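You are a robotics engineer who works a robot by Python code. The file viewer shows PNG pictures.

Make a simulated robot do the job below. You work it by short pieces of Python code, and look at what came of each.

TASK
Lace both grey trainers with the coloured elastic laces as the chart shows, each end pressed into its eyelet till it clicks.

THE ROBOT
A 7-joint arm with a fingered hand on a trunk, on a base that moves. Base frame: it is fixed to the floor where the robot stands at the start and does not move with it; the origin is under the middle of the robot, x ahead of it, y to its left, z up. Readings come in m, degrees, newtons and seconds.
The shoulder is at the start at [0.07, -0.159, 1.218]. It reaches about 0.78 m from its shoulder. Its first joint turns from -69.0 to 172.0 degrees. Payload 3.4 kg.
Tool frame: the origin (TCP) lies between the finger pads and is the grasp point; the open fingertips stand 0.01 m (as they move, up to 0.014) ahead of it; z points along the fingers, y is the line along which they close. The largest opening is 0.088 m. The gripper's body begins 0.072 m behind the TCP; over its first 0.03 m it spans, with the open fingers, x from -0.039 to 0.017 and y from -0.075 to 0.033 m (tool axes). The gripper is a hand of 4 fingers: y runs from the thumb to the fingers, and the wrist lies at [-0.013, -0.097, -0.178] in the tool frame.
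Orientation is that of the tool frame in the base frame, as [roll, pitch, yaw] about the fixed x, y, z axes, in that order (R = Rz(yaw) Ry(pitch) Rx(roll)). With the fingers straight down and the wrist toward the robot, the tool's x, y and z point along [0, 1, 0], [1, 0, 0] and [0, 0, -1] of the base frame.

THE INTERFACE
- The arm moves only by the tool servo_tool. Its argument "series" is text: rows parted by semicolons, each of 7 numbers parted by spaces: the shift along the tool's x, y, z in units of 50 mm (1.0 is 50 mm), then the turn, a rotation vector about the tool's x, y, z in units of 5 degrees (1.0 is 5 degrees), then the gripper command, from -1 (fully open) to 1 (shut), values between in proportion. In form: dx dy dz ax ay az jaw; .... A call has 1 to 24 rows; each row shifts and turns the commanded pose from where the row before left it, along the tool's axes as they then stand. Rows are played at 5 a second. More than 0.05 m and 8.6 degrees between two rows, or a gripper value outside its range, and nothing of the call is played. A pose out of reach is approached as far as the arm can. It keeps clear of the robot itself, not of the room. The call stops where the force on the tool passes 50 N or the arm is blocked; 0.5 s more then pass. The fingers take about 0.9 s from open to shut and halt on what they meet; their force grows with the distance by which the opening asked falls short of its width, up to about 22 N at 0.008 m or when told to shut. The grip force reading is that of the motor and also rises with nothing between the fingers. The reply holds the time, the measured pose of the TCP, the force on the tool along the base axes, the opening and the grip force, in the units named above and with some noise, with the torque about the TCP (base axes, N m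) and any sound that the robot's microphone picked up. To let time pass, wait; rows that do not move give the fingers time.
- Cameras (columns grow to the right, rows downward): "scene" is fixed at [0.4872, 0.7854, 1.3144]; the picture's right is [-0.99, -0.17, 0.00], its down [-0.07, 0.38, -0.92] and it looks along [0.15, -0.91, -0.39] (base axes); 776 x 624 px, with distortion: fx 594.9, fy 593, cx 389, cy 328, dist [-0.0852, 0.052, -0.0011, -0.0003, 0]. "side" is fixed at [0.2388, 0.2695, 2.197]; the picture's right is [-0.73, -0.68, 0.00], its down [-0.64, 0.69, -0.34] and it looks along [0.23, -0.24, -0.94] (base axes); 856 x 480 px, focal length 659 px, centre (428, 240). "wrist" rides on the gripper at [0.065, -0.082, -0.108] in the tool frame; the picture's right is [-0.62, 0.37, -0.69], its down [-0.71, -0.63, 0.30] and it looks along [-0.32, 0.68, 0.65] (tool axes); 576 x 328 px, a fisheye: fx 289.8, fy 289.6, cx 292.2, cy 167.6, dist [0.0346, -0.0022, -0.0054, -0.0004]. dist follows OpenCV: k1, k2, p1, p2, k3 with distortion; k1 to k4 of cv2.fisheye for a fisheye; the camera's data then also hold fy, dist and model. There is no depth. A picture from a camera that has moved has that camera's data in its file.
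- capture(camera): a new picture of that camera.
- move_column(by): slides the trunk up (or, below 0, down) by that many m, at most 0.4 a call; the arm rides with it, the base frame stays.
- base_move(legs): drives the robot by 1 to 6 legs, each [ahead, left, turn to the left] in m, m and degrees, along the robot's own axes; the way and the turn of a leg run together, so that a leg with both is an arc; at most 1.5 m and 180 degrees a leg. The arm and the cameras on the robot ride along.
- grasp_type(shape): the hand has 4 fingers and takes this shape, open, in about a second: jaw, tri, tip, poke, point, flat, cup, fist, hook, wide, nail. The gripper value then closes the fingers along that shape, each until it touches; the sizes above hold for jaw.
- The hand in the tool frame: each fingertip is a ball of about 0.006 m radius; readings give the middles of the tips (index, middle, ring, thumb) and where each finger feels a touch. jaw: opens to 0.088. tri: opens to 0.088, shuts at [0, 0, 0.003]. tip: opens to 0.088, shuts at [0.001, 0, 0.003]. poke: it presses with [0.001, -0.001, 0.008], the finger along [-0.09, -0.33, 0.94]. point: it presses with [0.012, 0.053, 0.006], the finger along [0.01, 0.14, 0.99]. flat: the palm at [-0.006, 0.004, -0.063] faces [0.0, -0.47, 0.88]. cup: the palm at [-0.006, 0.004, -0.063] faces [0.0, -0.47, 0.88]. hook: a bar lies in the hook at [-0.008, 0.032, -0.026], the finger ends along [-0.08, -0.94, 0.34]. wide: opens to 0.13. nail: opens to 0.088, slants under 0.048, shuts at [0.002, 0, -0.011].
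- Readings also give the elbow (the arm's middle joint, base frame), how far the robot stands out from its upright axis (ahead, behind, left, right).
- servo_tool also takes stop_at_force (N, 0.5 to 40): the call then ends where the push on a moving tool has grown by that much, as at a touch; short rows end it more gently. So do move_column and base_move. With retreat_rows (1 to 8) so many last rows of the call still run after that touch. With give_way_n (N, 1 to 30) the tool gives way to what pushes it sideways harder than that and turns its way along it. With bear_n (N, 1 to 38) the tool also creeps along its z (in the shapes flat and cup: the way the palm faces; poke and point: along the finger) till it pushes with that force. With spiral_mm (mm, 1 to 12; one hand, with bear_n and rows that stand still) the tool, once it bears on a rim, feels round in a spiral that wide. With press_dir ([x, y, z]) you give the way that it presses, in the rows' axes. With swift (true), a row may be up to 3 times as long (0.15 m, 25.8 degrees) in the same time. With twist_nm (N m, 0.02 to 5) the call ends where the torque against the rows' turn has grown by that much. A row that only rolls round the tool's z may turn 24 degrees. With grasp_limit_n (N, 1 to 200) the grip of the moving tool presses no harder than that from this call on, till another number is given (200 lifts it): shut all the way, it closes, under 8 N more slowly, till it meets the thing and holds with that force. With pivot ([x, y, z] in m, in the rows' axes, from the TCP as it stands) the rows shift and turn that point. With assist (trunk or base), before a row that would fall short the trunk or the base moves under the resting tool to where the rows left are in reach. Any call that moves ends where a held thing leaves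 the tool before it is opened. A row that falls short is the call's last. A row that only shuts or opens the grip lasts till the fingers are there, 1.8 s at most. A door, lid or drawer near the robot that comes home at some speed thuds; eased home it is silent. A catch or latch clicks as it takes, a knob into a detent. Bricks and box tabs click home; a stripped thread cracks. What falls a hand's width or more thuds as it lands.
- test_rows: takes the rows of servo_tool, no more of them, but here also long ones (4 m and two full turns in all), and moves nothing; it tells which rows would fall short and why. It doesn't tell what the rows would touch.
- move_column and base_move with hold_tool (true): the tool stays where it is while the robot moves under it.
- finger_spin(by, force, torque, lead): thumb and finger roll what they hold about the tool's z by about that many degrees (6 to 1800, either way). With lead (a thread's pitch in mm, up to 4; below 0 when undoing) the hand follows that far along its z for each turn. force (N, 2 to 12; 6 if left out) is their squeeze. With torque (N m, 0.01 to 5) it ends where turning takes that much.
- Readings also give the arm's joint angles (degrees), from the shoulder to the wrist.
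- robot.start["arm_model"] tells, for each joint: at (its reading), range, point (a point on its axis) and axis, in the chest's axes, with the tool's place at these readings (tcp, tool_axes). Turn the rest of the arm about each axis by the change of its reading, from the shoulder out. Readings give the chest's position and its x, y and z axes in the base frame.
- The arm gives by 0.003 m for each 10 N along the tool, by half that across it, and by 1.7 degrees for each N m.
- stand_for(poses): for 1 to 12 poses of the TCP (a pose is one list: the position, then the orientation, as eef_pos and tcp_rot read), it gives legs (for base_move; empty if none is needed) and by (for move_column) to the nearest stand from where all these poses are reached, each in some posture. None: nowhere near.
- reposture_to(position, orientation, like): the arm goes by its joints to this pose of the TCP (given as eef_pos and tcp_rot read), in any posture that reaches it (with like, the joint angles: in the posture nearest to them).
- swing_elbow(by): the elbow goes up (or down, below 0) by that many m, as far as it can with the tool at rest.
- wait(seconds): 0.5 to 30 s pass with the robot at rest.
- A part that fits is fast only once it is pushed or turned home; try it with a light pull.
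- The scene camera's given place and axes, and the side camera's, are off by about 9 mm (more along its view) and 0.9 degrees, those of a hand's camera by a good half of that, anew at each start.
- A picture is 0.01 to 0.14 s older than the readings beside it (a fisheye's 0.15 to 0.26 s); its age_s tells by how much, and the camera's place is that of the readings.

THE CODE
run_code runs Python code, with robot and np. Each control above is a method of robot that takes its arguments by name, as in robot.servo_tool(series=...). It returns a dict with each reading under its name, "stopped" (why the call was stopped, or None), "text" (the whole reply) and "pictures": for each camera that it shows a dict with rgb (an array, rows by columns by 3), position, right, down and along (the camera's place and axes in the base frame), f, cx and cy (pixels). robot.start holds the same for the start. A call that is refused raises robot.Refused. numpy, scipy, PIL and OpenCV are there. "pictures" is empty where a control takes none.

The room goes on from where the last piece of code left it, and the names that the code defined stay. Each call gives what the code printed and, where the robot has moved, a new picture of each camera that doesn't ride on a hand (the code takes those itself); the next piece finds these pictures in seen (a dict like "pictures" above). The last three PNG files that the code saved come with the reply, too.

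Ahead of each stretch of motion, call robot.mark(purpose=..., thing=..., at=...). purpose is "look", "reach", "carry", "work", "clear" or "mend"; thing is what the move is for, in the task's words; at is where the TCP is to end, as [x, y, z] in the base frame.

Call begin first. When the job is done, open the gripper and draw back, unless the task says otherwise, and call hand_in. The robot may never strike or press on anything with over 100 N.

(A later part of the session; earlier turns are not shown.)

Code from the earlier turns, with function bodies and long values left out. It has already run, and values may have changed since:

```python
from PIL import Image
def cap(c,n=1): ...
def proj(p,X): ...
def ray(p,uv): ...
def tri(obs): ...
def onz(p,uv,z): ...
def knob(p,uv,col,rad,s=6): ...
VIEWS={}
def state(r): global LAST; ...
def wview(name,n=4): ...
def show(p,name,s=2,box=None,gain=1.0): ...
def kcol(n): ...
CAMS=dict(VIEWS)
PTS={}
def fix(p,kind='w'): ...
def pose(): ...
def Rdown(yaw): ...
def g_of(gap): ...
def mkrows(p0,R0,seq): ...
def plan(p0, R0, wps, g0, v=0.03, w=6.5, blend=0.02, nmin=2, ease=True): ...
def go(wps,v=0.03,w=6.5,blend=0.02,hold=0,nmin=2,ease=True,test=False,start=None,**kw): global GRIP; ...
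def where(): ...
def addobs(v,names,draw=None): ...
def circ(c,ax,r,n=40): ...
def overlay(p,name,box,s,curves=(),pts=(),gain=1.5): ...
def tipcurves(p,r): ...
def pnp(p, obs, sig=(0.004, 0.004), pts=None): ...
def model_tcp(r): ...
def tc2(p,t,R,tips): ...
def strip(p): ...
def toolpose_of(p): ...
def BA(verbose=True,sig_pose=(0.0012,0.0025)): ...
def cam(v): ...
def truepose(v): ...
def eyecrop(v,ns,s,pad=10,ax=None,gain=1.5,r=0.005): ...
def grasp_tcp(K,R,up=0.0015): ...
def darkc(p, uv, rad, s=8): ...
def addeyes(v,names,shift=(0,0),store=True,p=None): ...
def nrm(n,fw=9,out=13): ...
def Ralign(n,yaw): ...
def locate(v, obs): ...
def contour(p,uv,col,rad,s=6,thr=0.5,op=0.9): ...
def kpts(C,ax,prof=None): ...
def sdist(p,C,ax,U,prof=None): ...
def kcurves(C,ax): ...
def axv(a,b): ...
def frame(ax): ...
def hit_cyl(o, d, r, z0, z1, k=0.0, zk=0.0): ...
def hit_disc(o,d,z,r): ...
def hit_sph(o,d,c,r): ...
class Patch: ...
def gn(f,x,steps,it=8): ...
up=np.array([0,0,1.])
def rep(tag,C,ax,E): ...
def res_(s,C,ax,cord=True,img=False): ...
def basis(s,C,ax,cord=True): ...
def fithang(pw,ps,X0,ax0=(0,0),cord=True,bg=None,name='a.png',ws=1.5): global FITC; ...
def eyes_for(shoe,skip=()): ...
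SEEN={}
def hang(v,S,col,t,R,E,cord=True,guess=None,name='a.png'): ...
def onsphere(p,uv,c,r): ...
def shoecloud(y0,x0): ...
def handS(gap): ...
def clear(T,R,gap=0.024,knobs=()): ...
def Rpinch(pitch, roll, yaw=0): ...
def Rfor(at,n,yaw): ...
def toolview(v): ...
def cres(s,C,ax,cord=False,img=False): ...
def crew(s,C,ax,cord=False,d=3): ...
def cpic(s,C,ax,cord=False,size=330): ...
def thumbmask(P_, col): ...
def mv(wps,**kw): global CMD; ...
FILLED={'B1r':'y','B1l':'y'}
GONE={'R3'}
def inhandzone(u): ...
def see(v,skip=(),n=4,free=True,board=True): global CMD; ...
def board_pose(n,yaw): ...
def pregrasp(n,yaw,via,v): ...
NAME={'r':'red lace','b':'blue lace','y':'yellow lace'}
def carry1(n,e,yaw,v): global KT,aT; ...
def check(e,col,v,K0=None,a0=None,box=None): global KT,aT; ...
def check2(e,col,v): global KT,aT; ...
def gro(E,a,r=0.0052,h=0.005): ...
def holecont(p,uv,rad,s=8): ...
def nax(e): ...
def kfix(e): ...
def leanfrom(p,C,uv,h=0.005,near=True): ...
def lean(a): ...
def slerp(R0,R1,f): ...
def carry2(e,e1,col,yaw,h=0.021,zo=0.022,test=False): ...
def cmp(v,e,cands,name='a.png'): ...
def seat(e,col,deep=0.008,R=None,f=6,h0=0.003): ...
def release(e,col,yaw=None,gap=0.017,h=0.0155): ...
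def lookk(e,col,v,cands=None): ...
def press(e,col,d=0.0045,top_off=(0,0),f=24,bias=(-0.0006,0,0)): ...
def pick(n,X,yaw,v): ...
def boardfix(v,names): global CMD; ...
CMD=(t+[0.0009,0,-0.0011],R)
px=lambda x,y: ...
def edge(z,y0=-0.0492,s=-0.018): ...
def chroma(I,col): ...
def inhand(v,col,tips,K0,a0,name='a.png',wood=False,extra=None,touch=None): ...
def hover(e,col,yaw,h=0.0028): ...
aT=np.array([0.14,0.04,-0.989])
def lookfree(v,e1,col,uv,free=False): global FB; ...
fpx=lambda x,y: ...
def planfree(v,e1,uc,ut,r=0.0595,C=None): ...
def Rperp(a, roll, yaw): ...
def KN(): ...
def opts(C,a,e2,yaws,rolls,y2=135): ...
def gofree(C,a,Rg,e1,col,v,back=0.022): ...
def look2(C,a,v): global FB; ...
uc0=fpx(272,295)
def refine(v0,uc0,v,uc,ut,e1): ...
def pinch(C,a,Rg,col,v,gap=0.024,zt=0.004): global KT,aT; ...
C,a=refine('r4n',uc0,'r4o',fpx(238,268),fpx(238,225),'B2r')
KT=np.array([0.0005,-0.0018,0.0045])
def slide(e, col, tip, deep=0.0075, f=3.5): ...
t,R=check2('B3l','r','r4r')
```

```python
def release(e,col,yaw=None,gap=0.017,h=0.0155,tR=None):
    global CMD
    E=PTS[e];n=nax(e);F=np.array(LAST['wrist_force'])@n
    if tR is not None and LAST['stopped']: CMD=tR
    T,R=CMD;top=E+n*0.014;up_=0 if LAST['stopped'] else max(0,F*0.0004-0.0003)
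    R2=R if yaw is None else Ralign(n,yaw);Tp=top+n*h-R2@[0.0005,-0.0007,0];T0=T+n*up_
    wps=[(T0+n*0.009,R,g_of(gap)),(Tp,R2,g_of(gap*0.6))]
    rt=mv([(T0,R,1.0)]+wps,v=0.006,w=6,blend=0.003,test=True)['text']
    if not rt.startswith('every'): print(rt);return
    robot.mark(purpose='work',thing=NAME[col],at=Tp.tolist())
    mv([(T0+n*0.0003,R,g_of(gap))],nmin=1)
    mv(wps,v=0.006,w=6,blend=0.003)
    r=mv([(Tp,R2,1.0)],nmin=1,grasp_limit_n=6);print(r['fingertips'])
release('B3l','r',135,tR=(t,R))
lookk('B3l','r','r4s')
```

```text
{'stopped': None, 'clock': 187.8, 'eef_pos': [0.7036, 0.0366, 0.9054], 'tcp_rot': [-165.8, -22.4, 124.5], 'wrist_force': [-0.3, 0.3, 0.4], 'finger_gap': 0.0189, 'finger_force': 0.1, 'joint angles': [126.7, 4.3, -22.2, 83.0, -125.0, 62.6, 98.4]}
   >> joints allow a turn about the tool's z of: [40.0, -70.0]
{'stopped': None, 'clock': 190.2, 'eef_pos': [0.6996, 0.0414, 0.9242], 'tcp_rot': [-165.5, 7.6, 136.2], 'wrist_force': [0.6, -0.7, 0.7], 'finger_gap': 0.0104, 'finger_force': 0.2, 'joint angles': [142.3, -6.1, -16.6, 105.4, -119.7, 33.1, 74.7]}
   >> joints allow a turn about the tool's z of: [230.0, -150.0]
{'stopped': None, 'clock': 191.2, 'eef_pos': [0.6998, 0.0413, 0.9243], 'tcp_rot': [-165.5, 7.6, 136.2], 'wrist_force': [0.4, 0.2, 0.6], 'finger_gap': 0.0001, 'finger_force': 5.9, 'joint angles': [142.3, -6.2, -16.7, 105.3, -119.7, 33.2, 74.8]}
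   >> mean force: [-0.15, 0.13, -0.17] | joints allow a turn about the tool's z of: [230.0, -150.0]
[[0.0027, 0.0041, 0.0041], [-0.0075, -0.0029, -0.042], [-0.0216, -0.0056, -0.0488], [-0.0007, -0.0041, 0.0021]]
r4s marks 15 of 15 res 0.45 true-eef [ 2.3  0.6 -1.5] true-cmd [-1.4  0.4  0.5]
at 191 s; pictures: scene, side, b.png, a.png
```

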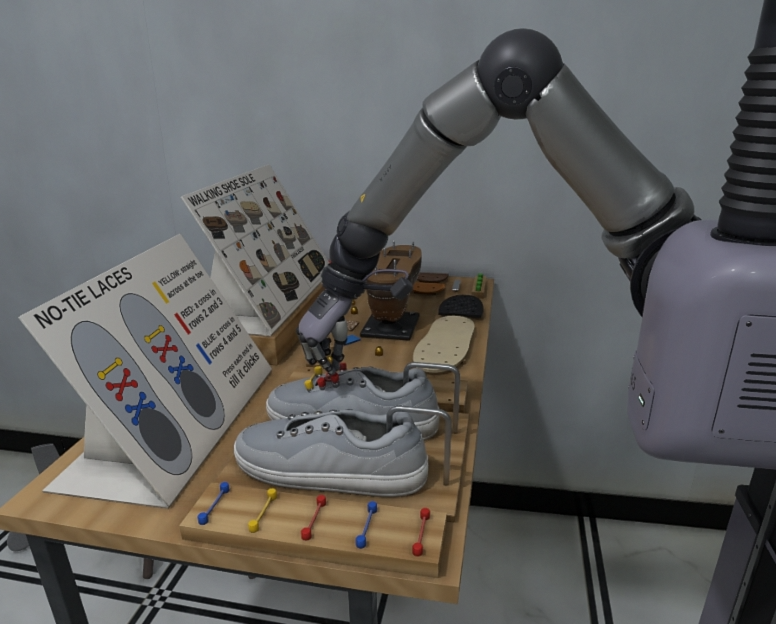

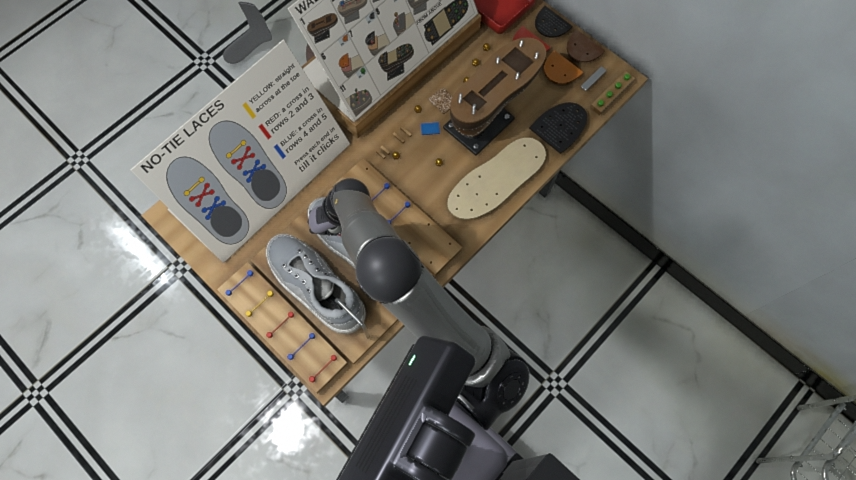

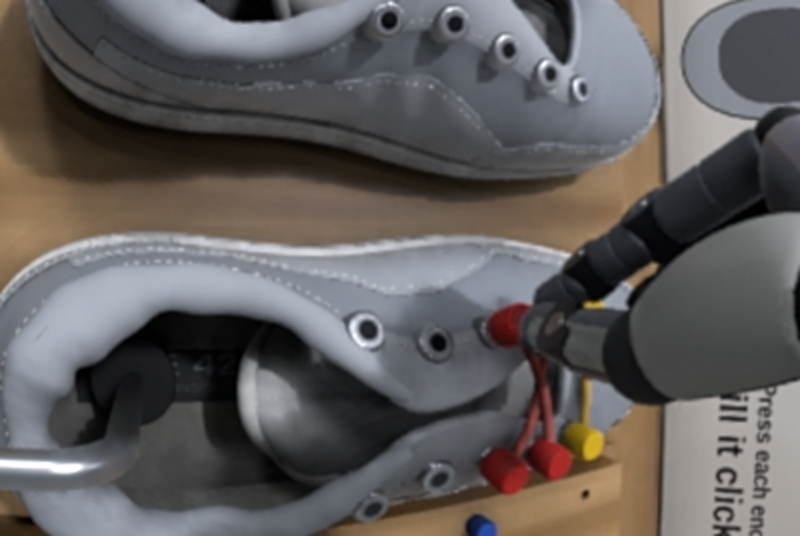

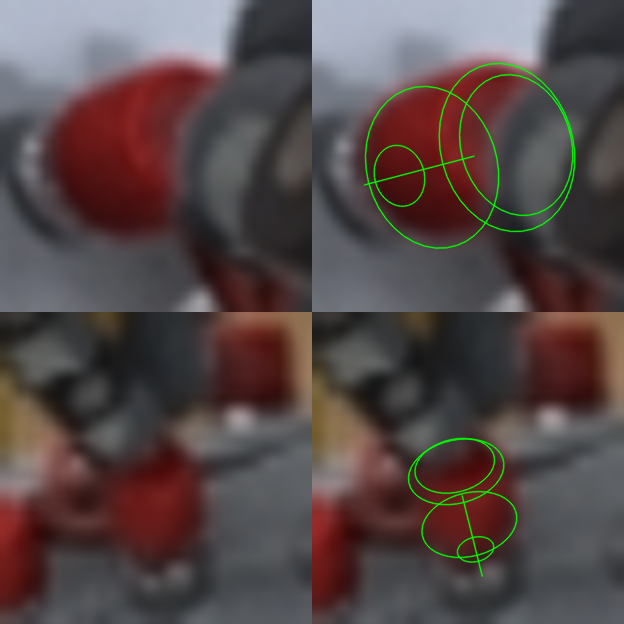

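```python
r=press('B3l','r',top_off=(-1.0,0.5),d=0.0035,bias=(-0.0004,0,0))
```

```text
{'stopped': None, 'clock': 192.8, 'eef_pos': [0.703, 0.0423, 0.914], 'tcp_rot': [-166.1, 8.1, 136.1], 'wrist_force': [2.8, 6.3, 16.6], 'finger_gap': 0.0001, 'finger_force': 5.8, 'joint angles': [140.8, -4.4, -15.9, 105.0, -118.2, 31.3, 72.1]}
   >> touch: [[0.0009, 0.0052, 0.0067], -, -, [-0.0001, -0.0005, 0.0055]] | joints allow a turn about the tool's z of: [230.0, -150.0]
TCP above eyelet 21.7 [[0.0009, 0.0045, 0.0034], [-0.0073, -0.002, -0.0492], [-0.0204, -0.0037, -0.0551], [-0.0002, -0.0036, 0.0013]]
at 193 s; pictures: scene, side
```

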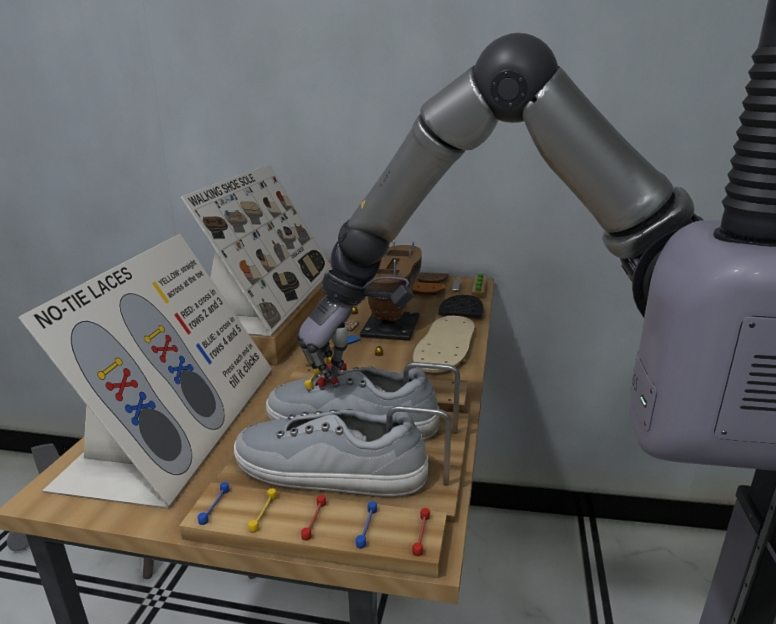

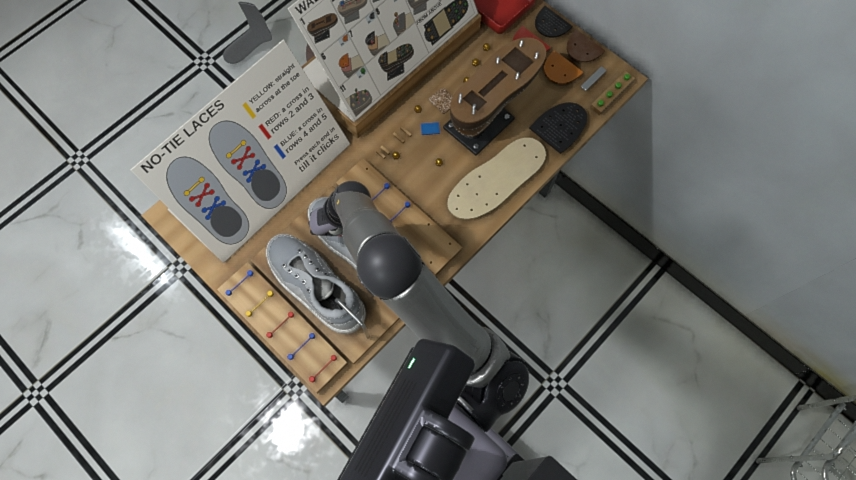

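```python
t,R=see('r4t',skip=['B3l'],free=False);CAMS['s_r4t']=cap('scene',4);n=nax('B3l');d_=t-PTS['B3l'];print('TCP rel',d_*1000,'off axis',(d_-n*(d_@n))*1000)
lookk('B3l','r','r4t',cands=[(0,0,8.5),(1.5,2.5,8.5)])
```

```text
r4t marks 13 of 13 res 0.55 true-eef [-0.  -0.8 -0.6] true-cmd [1.9 5.5 9.2]
TCP rel [ 2.6124  7.9452 19.3741] off axis [ 1.0296  2.3677 -0.7377]
at 193 s; pictures: a.png
```

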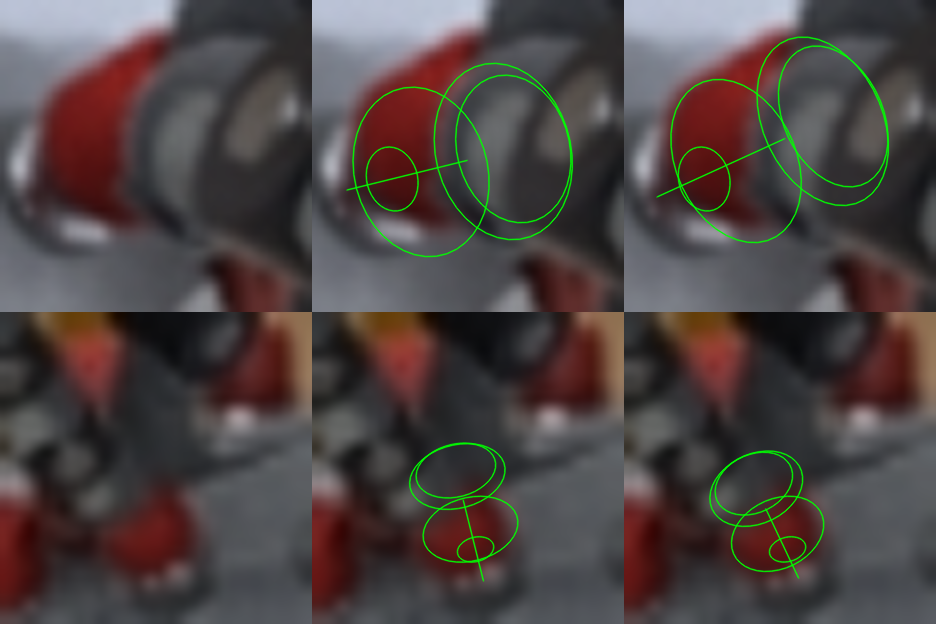

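```python
T,R=CMD;l=np.array([-0.0014,-0.0036,0]);l-=n*(l@n)
robot.mark(purpose='work',thing='red lace',at=(t+l-n*0.003).tolist())
r=mv([(T+l+n*0.001,R,None),(T+l-n*0.0005,R,None)],v=0.002,blend=0,ease=False,stop_at_force=10)
print('TCP above eyelet',round((np.array(r['eef_pos'])-PTS['B3l'])@n*1000,1))
```

```text
{'stopped': None, 'clock': 193.9, 'eef_pos': [0.7017, 0.0407, 0.9157], 'tcp_rot': [-166.3, 7.9, 136.2], 'wrist_force': [4.5, 11.6, 16.4], 'finger_gap': 0.0001, 'finger_force': 5.8, 'joint angles': [140.9, -3.9, -16.1, 105.1, -118.1, 31.6, 71.5]}
   >> touch: [[0.0007, 0.0075, 0.0096], -, -, -] | joints allow a turn about the tool's z of: [230.0, -150.0]
TCP above eyelet 22.8
at 194 s; pictures: scene, side
```

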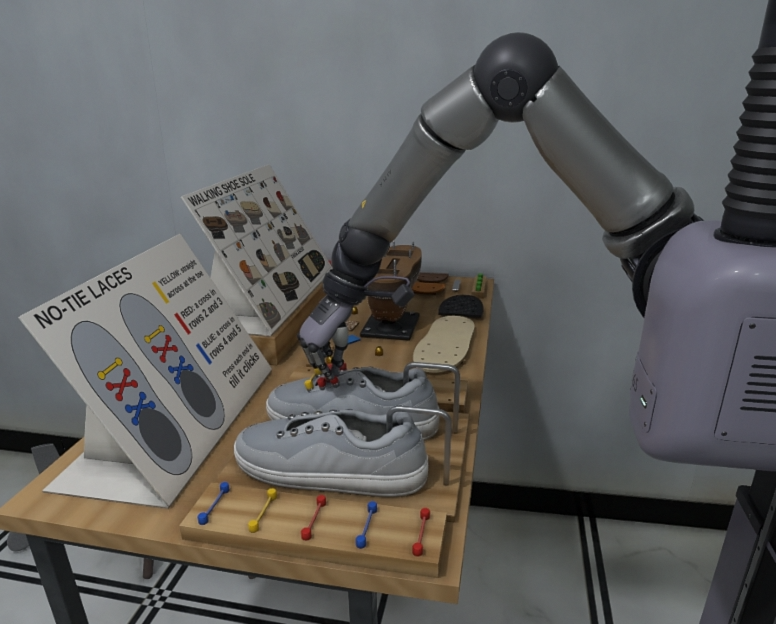

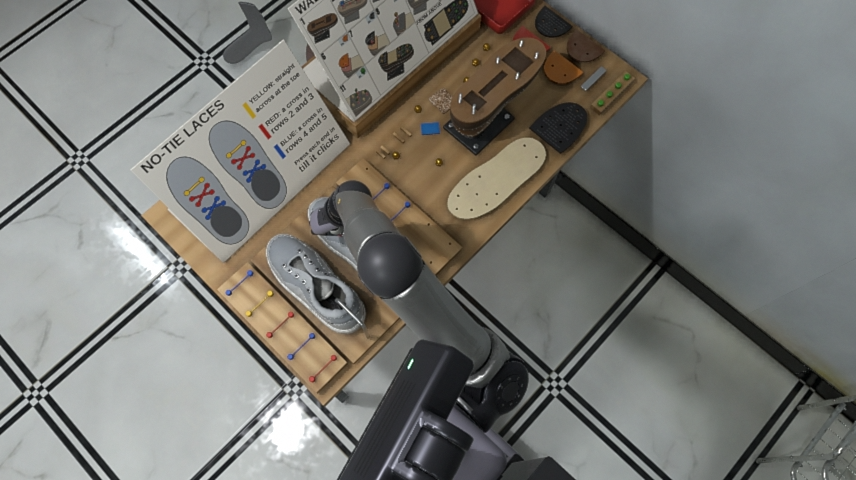

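```python
t,R=see('r4u',skip=['B3l'],free=False);CAMS['s_r4u']=cap('scene',4);d_=t-PTS['B3l'];print('TCP rel',d_*1000,'off axis',(d_-n*(d_@n))*1000,LAST['fingertips'])
lookk('B3l','r','r4u',cands=[(0,0,8.5),(1,3.2,8.5)])
print('touch rel eyelet',(t+R@np.array(LAST['touch'][0])-PTS['B3l'])*1000)
show(VIEWS['r4u'],'b.png',5,(190,160,350,290),gain=1.5)
```

```text
r4u marks 14 of 14 res 0.7 true-eef [ 0.7  0.  -2.3] true-cmd [2.7 8.1 8.7]
TCP rel [ 2.0893  7.1408 19.4217] off axis [ 0.5222  1.6187 -0.49  ] [[0.0006, 0.0049, 0.004], [-0.0073, -0.002, -0.0492], [-0.0204, -0.0037, -0.0551], [-0.0002, -0.0036, 0.0013]]
touch rel eyelet [ 6.1595 10.1803  8.327 ]
at 194 s; pictures: a.png, b.png
```

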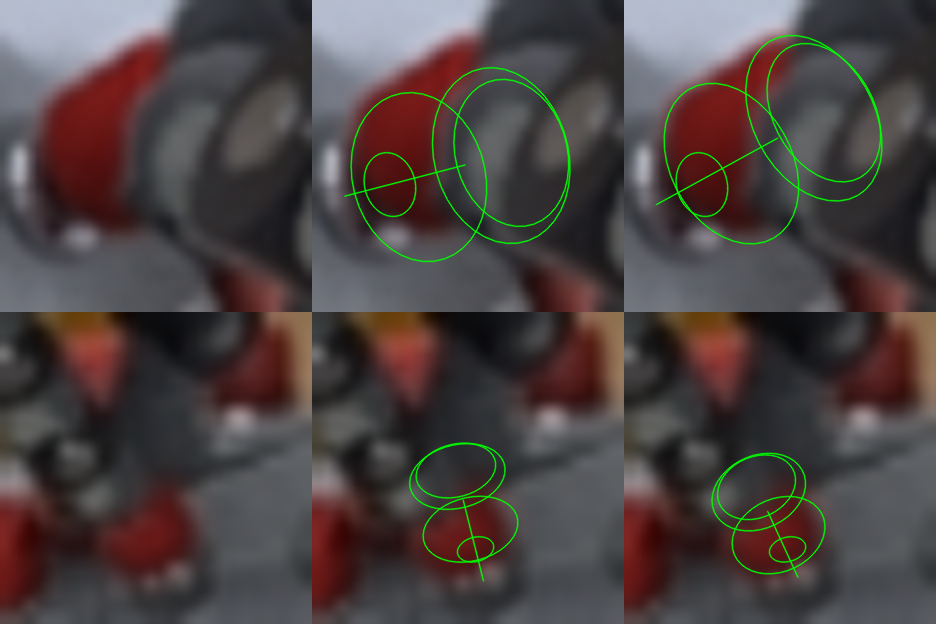

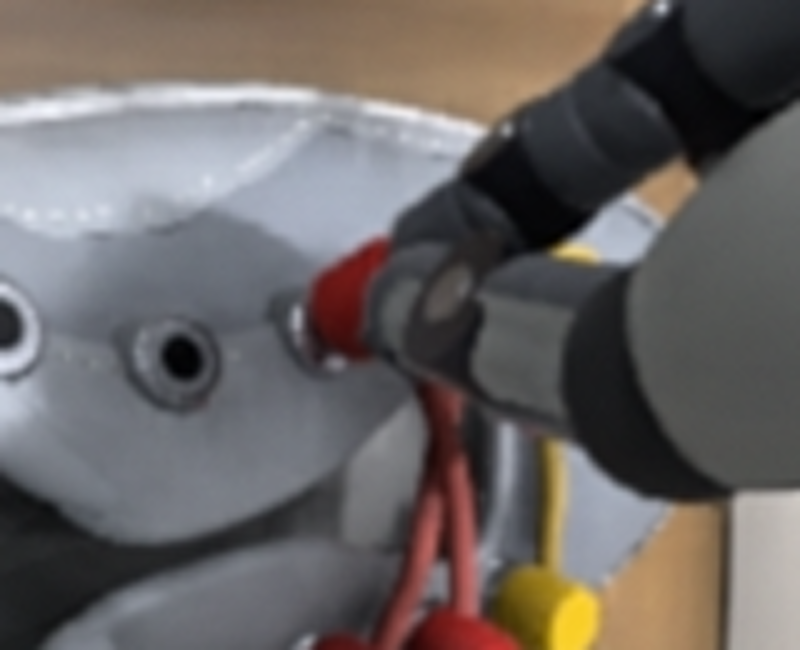

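```python
T,R=CMD
robot.mark(purpose='mend',thing='red lace',at=(PTS['B3l']+n*0.022).tolist())
r=mv([(T+n*0.008+np.array([0.0003,0.0006,0]),R,None)],v=0.003)
t,R=see('r4v',skip=['B3l'],free=False);CAMS['s_r4v']=cap('scene',4);d_=t-PTS['B3l'];print('TCP along',d_@n*1000,'off axis',(d_-n*(d_@n))*1000,LAST['fingertips'])
lookk('B3l','r','r4v',cands=[(0,0,8.5),(1,3.2,8.5)])
```

```text
{'stopped': None, 'clock': 195.0, 'eef_pos': [0.7007, 0.0361, 0.9147], 'tcp_rot': [-165.8, 7.7, 136.1], 'wrist_force': [0.8, 1.9, 1.6], 'finger_gap': 0.0001, 'finger_force': 6.2, 'joint angles': [141.1, -4.6, -16.6, 105.4, -118.5, 32.1, 72.2]}
   >> joints allow a turn about the tool's z of: [230.0, -150.0] | heard: snap
r4v marks 13 of 13 res 0.46 true-eef [ 0.2  0.8 -1.5] true-cmd [0.2 1.6 0.8]
TCP along 19.342473675900134 off axis [-0.9662 -1.821   0.581 ] [[0.0006, 0.0049, 0.004], [-0.0073, -0.002, -0.0492], [-0.0204, -0.0037, -0.0551], [-0.0002, -0.0036, 0.0013]]
at 195 s; pictures: scene, side, a.png
```

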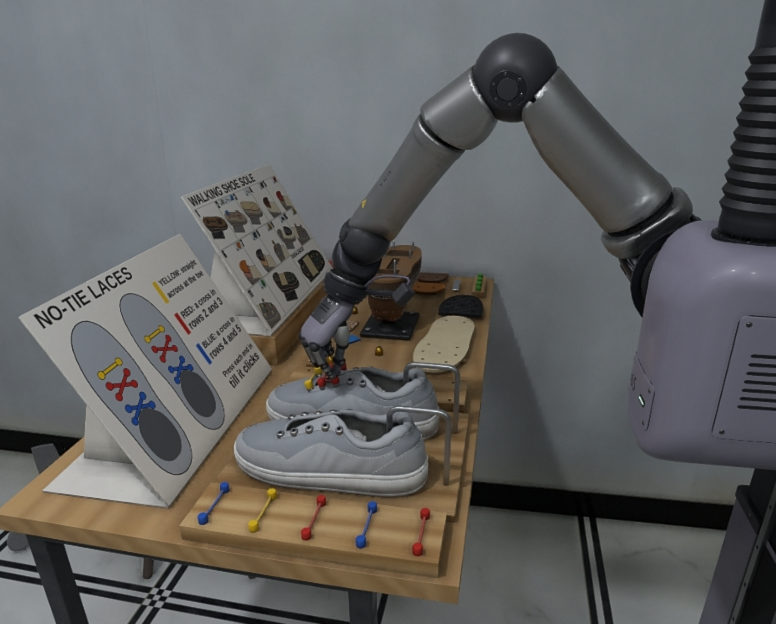

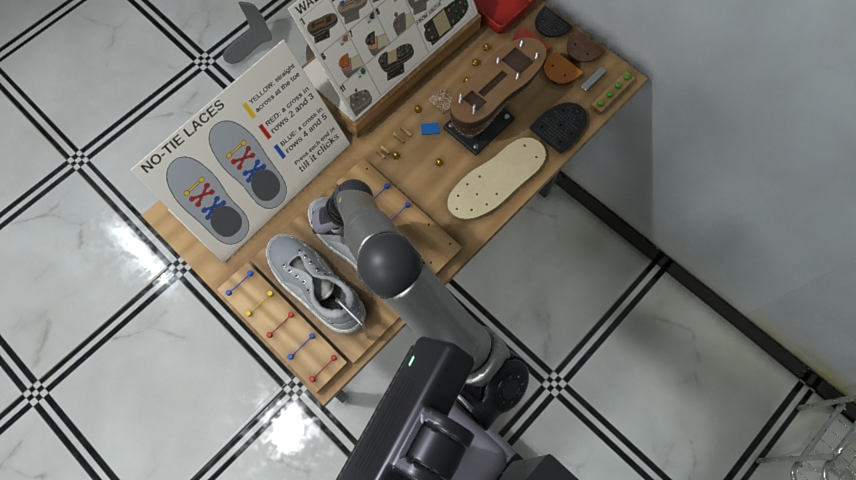

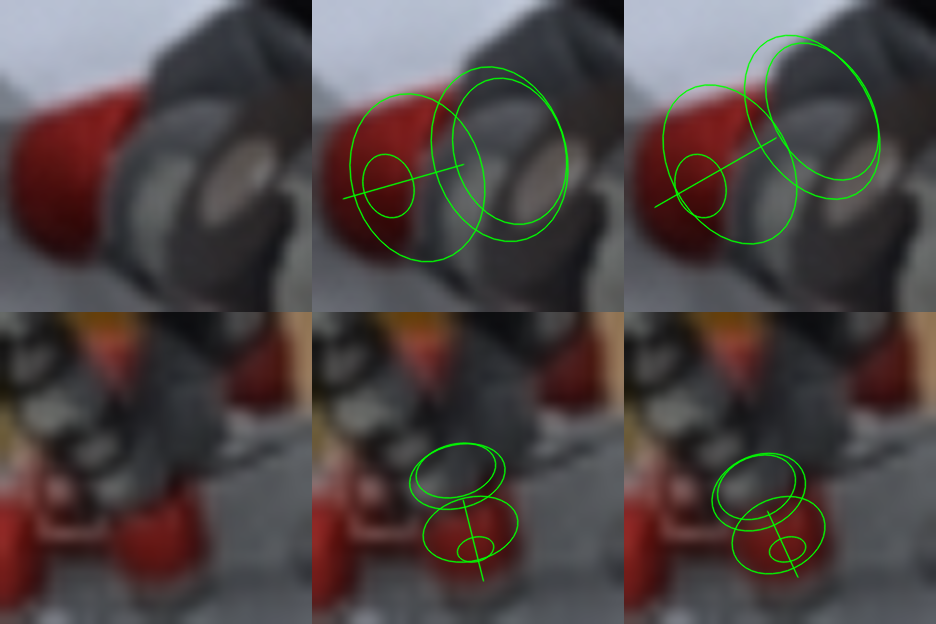

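```python
FILLED['B3l']='r'
def press(e,col,d=0.003,top_off=(0,0),f=22,comp=0.0018):
    E=PTS[e];n=nax(e);T,R=CMD;top=E+n*0.014;ft=np.array(LAST['fingertips']);m=(ft[0]+ft[3])/2;o=R@[m[0]*0.5,m[1]+0.0004,0]
    to=np.r_[top_off,0]/1000;c=-R[:,1]*comp+(np.array([0,-0.0005,0]) if e[2]=='l' else 0)
    robot.mark(purpose='work',thing=NAME[col],at=(top+n*0.004-o).tolist())
    r=mv([(top+to+n*0.0095-o,R,None),(top+n*0.005-o+c*0.4,R,None),(top-n*d-o+c,R,None)],v=0.003,blend=0,ease=False,stop_at_force=f)
    print('TCP above eyelet',round((np.array(r['eef_pos'])-E)@n*1000,1),r['fingertips'])
    if 'snap' in r['text']: FILLED[e]=col
    return r
def pregrasp(n,yaw,via,v,marks):
    T,R=board_pose(n,yaw);robot.mark(purpose='reach',thing=NAME[kcol(n)],at=T.tolist())
    wps=via+[(T+[0,0,0.045],R,g_of(0.024)),(T+[0,0,0.02],R,g_of(0.024))]
    rt=mv(wps+[(T,R,0.5)],v=0.026,blend=0.018,test=True)['text']
    if not rt.startswith('every'): print(rt);return
    mv(wps,v=0.026,blend=0.018)
    t,R=see(v)
    if len(SEEN[v])<3: t,R=boardfix(v,marks)
    p=cam(v);u=proj(p,PTS[n])[0];k=knob(p,u,kcol(n),0.0068*290/np.linalg.norm(PTS[n]-p['position']))
    X=onz(p,k[0],PTS[n][2]);print('knob seen vs map',((X-PTS[n])*1000).round(1),k[1])
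    overlay(p,'a.png',(u[0]-20,u[1]-20,u[0]+20,u[1]+20),8,kcurves(X,up));show(VIEWS[v],'b.png',2,(0,60,400,328),gain=1.3)
    return X
T,R=CMD;Tb,Rb=board_pose('R21',125)
via=[(T+n*0.014,R,1.0),(np.array([0.68,-0.06,0.93]),slerp(R,Rb,0.7),g_of(0.015))]
X=pregrasp('R21',125,via,'b2a',['R20','R21','R10'])
```

```text
{'stopped': None, 'clock': 197.6, 'eef_pos': [0.6659, -0.127, 0.8523], 'tcp_rot': [179.9, 0.2, 125.0], 'wrist_force': [-0.6, 0.2, 0.1], 'finger_gap': 0.0243, 'finger_force': 0.1, 'joint angles': [134.3, 31.5, -26.6, 93.8, -117.6, 40.6, 52.6]}
   >> joints allow a turn about the tool's z of: [30.0, -280.0]
b2a marks 2 of 2 res 0.07 true-eef [ 1.6 -0.9  2.1] true-cmd [ 1.2 -0.2  2.8]
R20 [0. 0.] 0.97
R21 [-0.3  0.3] 0.97
R10 [-0.1  0. ] 0.94
res [[-0.1, 0.0], [0.1, -0.1], [0.1, 0.0]] true-eef [ 1.9 -0.8  1.9]
knob seen vs map [-0.1 -0.   0. ] 11.25
at 198 s; pictures: scene, side, a.png, b.png
```

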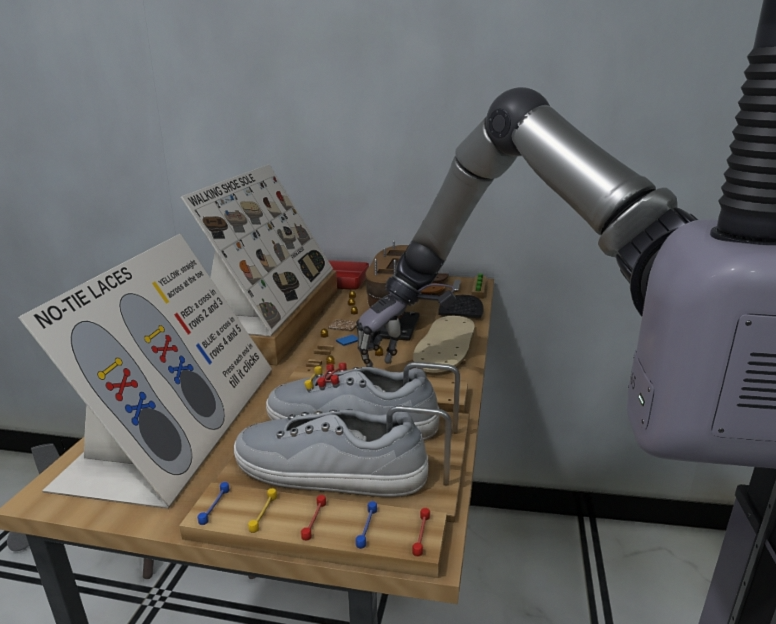

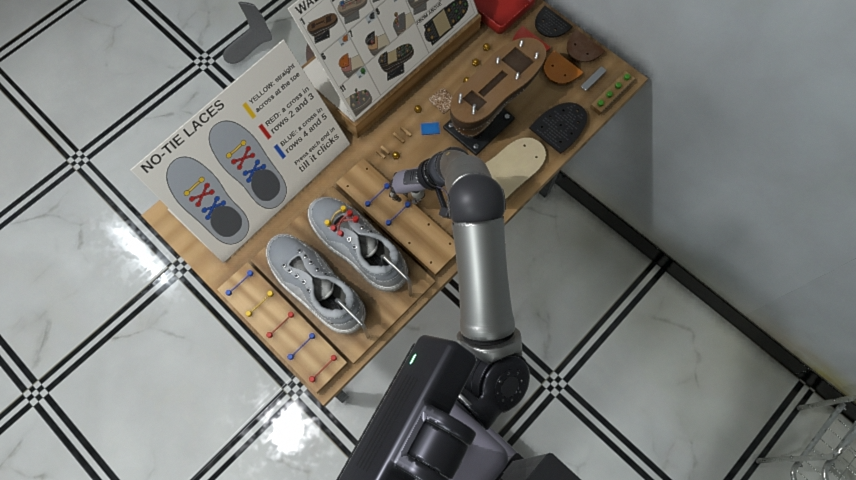

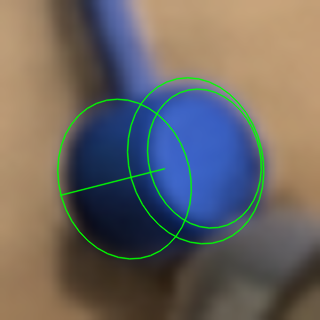

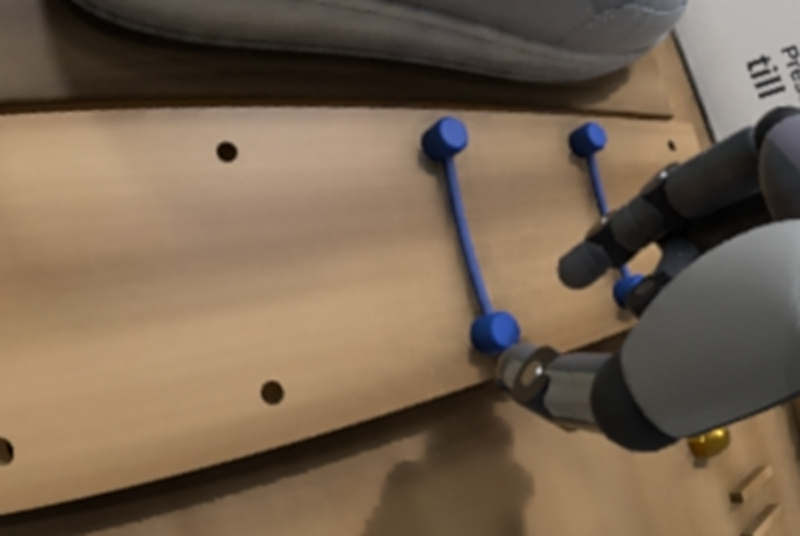

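```python
def pick(n,X,yaw,v,zt=0.0052):
    global CMD
    R=Rdown(yaw);T=X+[0,0,zt]-R@[0.0003,-0.001,0]
    r=mv([(T,R,g_of(0.022))],v=0.005,stop_at_force=2.5)
    tch=r.get('touch') or [None]*4;dz=0
    if any(x is not None for x in tch): dz=0.0006+max(0,r['wrist_force'][2])*0.0004
    T,R=CMD
    r=mv([(T+[0,0,dz],R,1.0)],nmin=1,grasp_limit_n=6);print(r['fingertips']);GONE.add(n[:2]);wview(v,3)
    pt=toolview(v);Image.fromarray(np.hstack([overlay(pt,None,(240,185,305,240),8,cs,gain=1.5) for cs in ([],kcurves(np.array([0.0003,-0.001,zt]),-up))])).save('c.png')
    tch=r.get('touch') or [None]*4
    return bool(tch[0] and tch[3] and abs(tch[0][1]-tch[3][1]-0.012)<0.0025 and max(tch[0][2],tch[3][2])<0.007)
def carry1(n,e,yaw,v):
    global KT,aT
    col=kcol(n);E=PTS[e];a=nax(e);Ri=Ralign(a,yaw);sg=1 if n[2]=='1' else -1;so=-1 if e[2]=='r' else 1
    KT=np.array([-0.0003,-0.001,0.0052]);aT=np.array([0,0,-1.]);Tg=E+a*0.020-Ri@KT;T,R=CMD
    z=max(0.918,Tg[2]+0.004);out=np.array([E[0]+0.002,E[1]+so*0.05,z])
    wps=[(T+[0,sg*0.001,0.016],R,None),(T+[0,sg*0.03,0.055],R,None),(np.r_[T[0]*0.8+0.2*E[0],T[1]+sg*0.04,0.918],slerp(R,Ri,0.3),None),(out,Ri,None),(Tg,Ri,None)]
    rt=mv(wps,v=0.016,w=5,blend=0.012,test=True)['text']
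    if not rt.startswith('every'): print(rt);return
    robot.mark(purpose='carry',thing=NAME[col],at=Tg.tolist())
    r=mv(wps,v=0.016,w=5,blend=0.012,hold=1);print(r['fingertips']);return r
for e in ('B5r','B4r'):
  for y2 in (90,105,120,135,150):
    R2=Ralign(nax(e),y2);T2=PTS[e]+nax(e)*0.0095-R2@[0,0,0.005]
    print(e,y2,[{k:v for k,v in clear(T2,R2,g,KN()).items() if v<8} for g in (0.0095,0.016)])
ok=pick('R21',X,125,'b2b');print(ok)
```

```text
B5r 90 [{'itip': 3}, {'itip': 3}]
B5r 105 [{'itip': 2}, {'itip': 2}]
B5r 120 [{'itip': 1}, {'itip': 1}]
B5r 135 [{'itip': 1}, {'itip': 0}]
B5r 150 [{'itip': 1}, {'itip': 0}]
B4r 90 [{'itip': 3, 'ttip': 1}, {'itip': 1, 'ttip': 1}]
B4r 105 [{'itip': 3, 'ttip': 1}, {'itip': 2, 'ttip': 2}]
B4r 120 [{'itip': 3, 'ttip': 2}, {'itip': 4, 'ttip': 3}]
B4r 135 [{'itip': 2, 'ttip': 3}, {'itip': 3, 'ttip': 4}]
B4r 150 [{'itip': 2, 'ttip': 4}, {'itip': 2, 'ttip': 5}]
{'stopped': "stopped in row 6: the force on the tool changed by as much as was asked; the commanded pose now lies on the row's line, as far along as the tool got", 'clock': 199.8, 'eef_pos': [0.6649, -0.1284, 0.8315], 'tcp_rot': [179.9, 0.2, 125.0], 'wrist_force': [-0.4, 0.7, -0.4], 'finger_gap': 0.0238, 'finger_force': 0.0, 'joint angles': [131.8, 34.4, -23.9, 92.9, -117.6, 38.3, 50.6]}
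   >> joints allow a turn about the tool's z of: [20.0, -280.0] | stopped in row 6: the force on the tool changed by as much as was asked; the commanded pose now lies on the row's line, as far along as the tool got
{'stopped': None, 'clock': 201.3, 'eef_pos': [0.665, -0.1284, 0.8317], 'tcp_rot': [179.9, 0.2, 125.0], 'wrist_force': [0.2, 0.7, 0.1], 'finger_gap': 0.0073, 'finger_force': 6.6, 'joint angles': [131.8, 34.4, -23.9, 92.9, -117.6, 38.3, 50.6]}
   >> mean force: [0.18, -0.02, 0.11] | touch: [[-0.0003, 0.0049, 0.003], -, -, [-0.0008, -0.0064, 0.002]] | joints allow a turn about the tool's z of: [20.0, -280.0]
[[0.0007, 0.0075, 0.0029], [-0.0068, -0.0036, -0.0451], [-0.0204, -0.0056, -0.0512], [0.0002, -0.0112, 0.0026]]
True
at 201 s; pictures: scene, side, c.png
```

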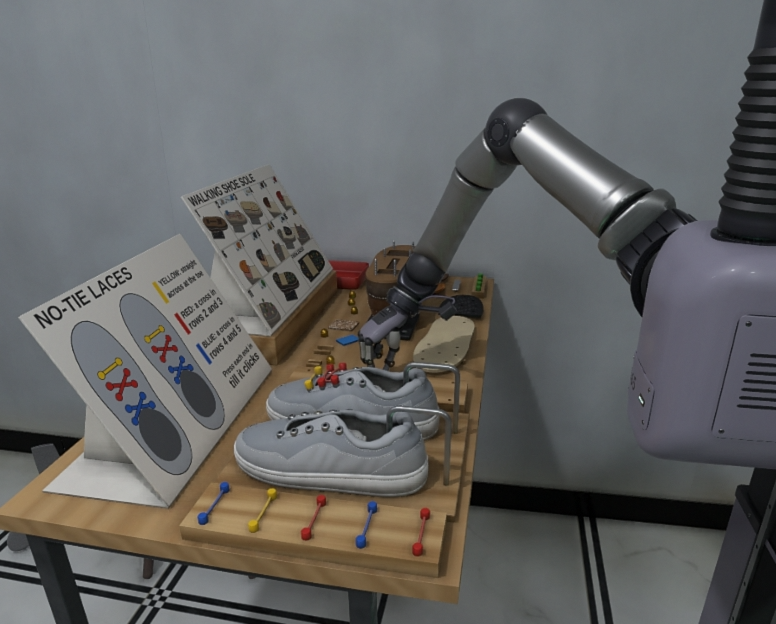

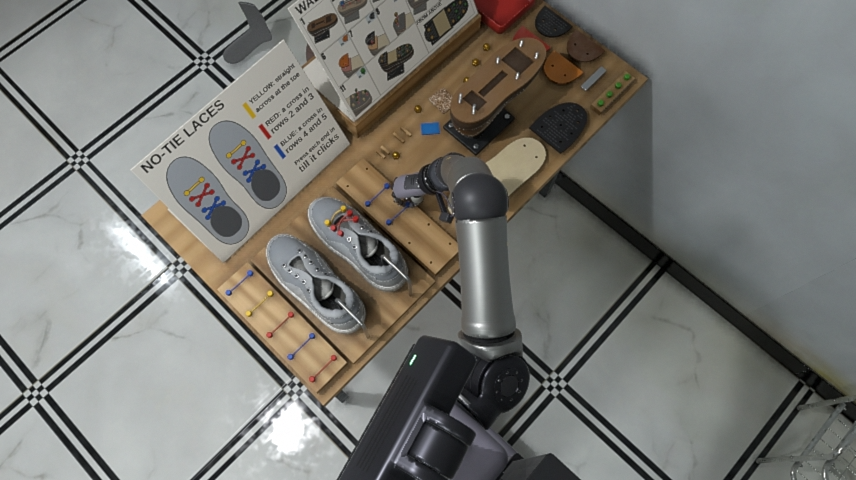

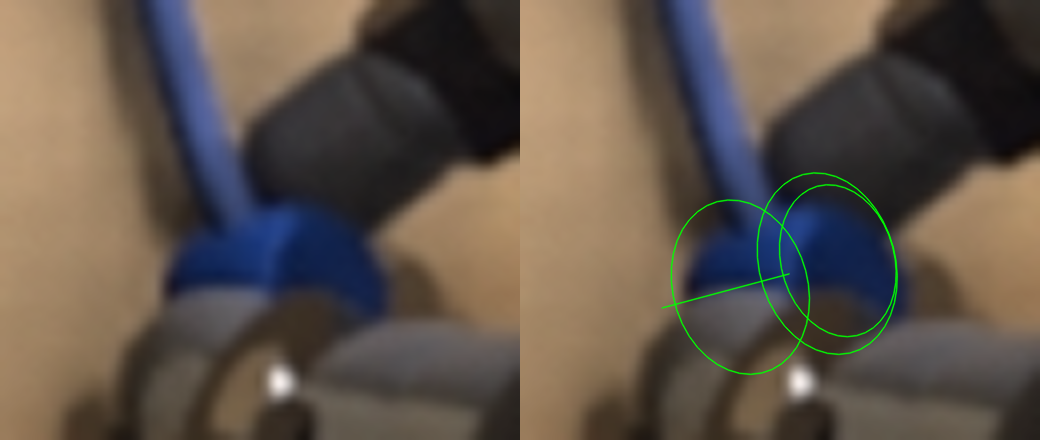

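```python
carry1('R21','B5r',115,'b2c');KT=np.array([-0.0012,-0.0015,0.0052]);t,R=check('B5r','b','b2c')
```

```text
{'stopped': None, 'clock': 205.1, 'eef_pos': [0.6592, -0.0188, 0.9242], 'tcp_rot': [176.0, -21.8, 116.2], 'wrist_force': [0.1, 0.0, -0.3], 'finger_gap': 0.0073, 'finger_force': 6.6, 'joint angles': [144.4, 22.4, -25.9, 105.8, -114.6, 49.3, 76.2]}
   >> touch: [[-0.0002, 0.0051, 0.0031], -, -, [-0.0007, -0.0066, 0.0019]] | joints allow a turn about the tool's z of: [70.0, -290.0]
[[0.0007, 0.0075, 0.0029], [-0.0073, -0.0013, -0.0496], [-0.0205, -0.0038, -0.0549], [0.0002, -0.0112, 0.0026]]
b2c marks 9 of 9 res 0.43 true-eef [ 0.1 -1.8  0.1] true-cmd [-0.7 -1.1  0.5]
in hand: centre [-2.3 -0.9  6.3] axis [ 0.04 -0.   -1.  ] tip [-2.9 -0.9 20.3] cost 34.6 mid [-1.  -0.7  2.5]
centre rel eyelet [ 2.  -9.4 17.4] tip [ 0.8 -4.8  4.2] lean [  5. -19.]
at 205 s; pictures: scene, side, a.png, b.png
```

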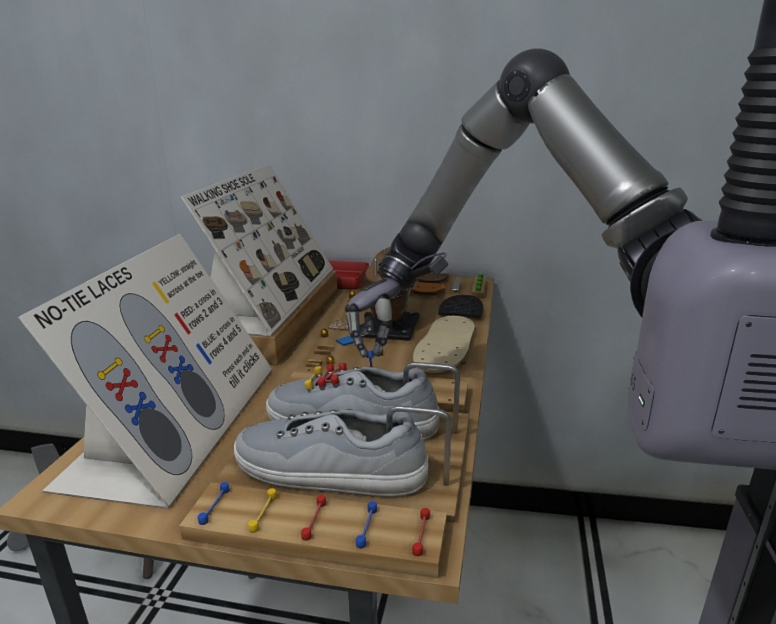

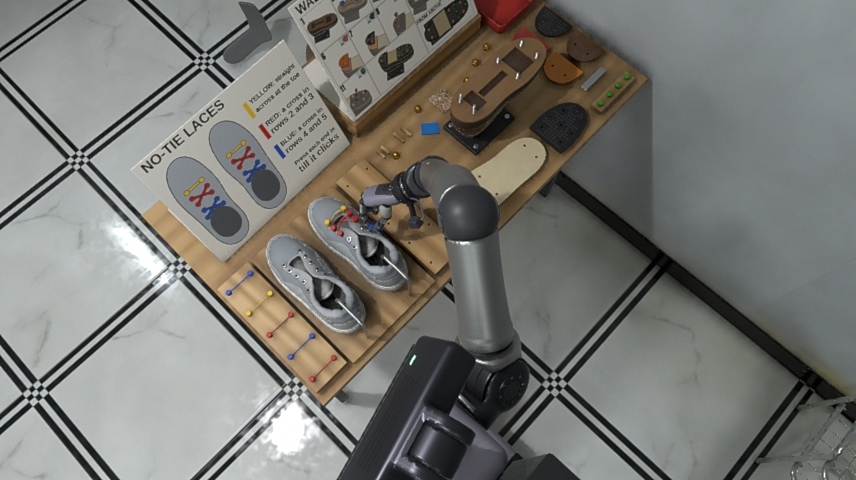

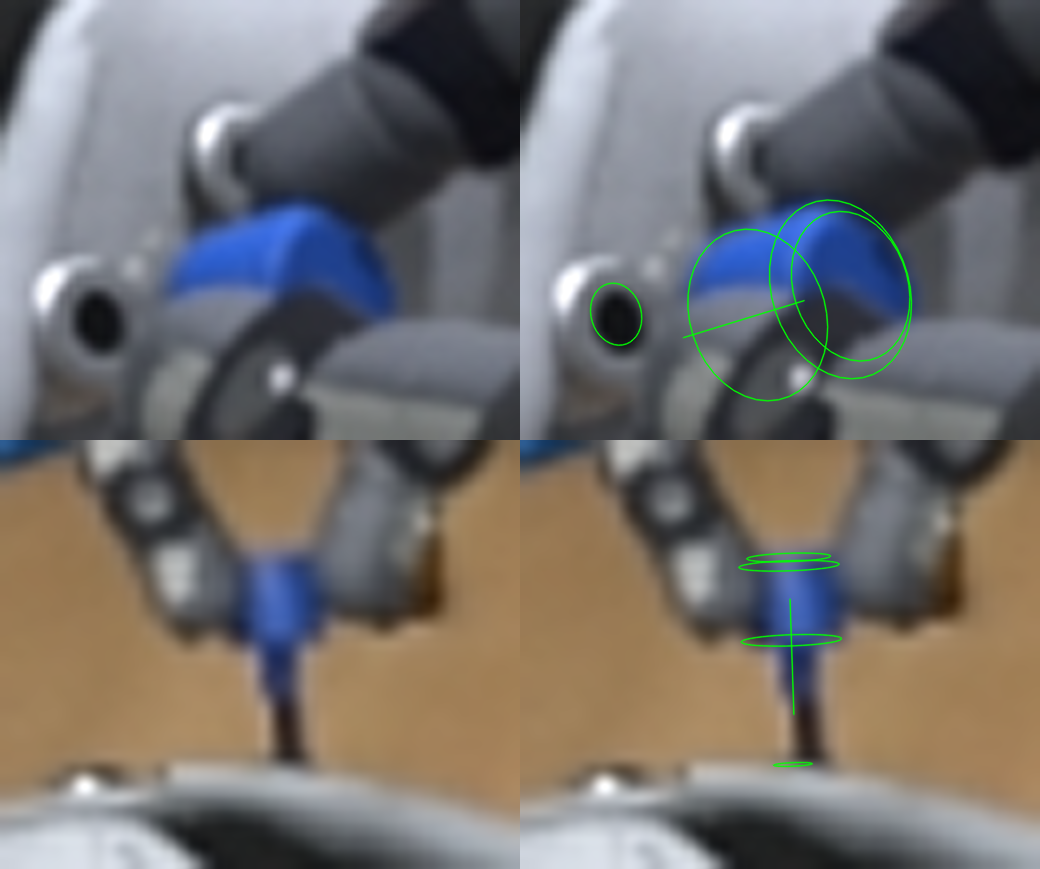

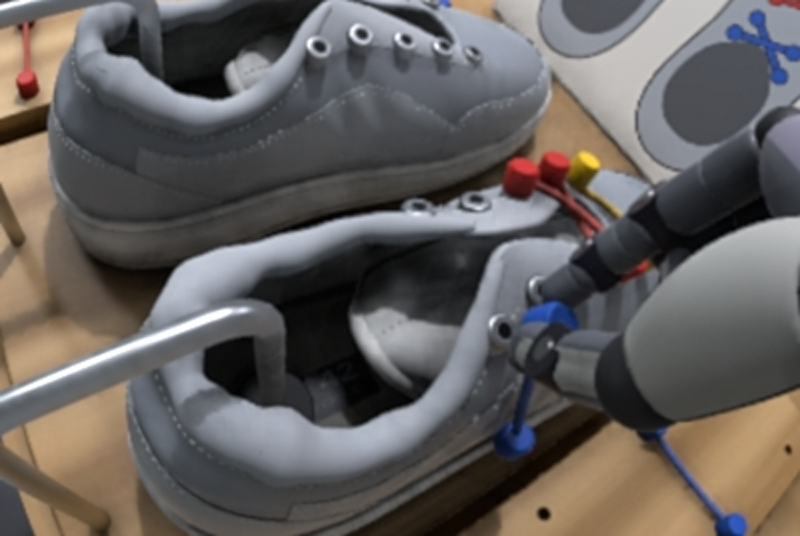

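```python
def holeoff(v,e):
    p=cam(v);E=PTS[e];u=proj(p,E)[0];L=np.linalg.norm(E-p['position']);x,cn=darkc(p,u,0.0023*290/L);d=ray(p,x)[0];X=p['position']+d*L
    print('hole px',(x-u).round(1),'contrast',round(cn),'off mm',((X-E)*1000).round(1));return X-E
o=holeoff('b2c','B5r');PTS['B5r']=PTS['B5r']+o*0.7
KT=np.array([-0.0019,-0.0013,0.0056]);aT=np.array([0.04,0,-1.0]);K0,a0=KT.copy(),aT.copy()
hover('B5r','b',None,h=0.0025)
t,R=check('B5r','b','b2d');print('old estimate tip',((t+R@(K0-a0*0.014)-PTS['B5r'])*1000).round(1),'axis',nax('B5r')*2.5)
```

```text
hole px [0.4 1.1] contrast 52 off mm [-0.1 -0.7 -0.2]
{'stopped': None, 'clock': 205.8, 'eef_pos': [0.6588, -0.0156, 0.9219], 'tcp_rot': [176.0, -21.8, 116.2], 'wrist_force': [-0.4, 0.3, -0.6], 'finger_gap': 0.0073, 'finger_force': 5.9, 'joint angles': [144.1, 22.4, -25.4, 106.2, -114.1, 48.7, 75.7]}
   >> touch: [[0.0001, 0.0055, 0.0028], -, -, [-0.0012, -0.0075, 0.0016]] | joints allow a turn about the tool's z of: [70.0, -290.0]
b2d marks 8 of 8 res 0.39 true-eef [ 0.3 -1.7  0.3] true-cmd [-0.1 -0.3  0.7]
in hand: centre [-2.  -1.4  5.6] axis [ 0.05 -0.02 -1.  ] tip [-2.7 -1.1 19.6] cost 40.1 mid [-1.2 -1.   2.2]
centre rel eyelet [ 1.3 -5.8 16.1] tip [ 0.4 -1.3  2.9] lean [  4. -19.]
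old estimate tip [ 0.1 -1.2  3. ] axis [ 0.2441 -0.8916  2.3228]
at 206 s; pictures: scene, side, a.png, b.png
```

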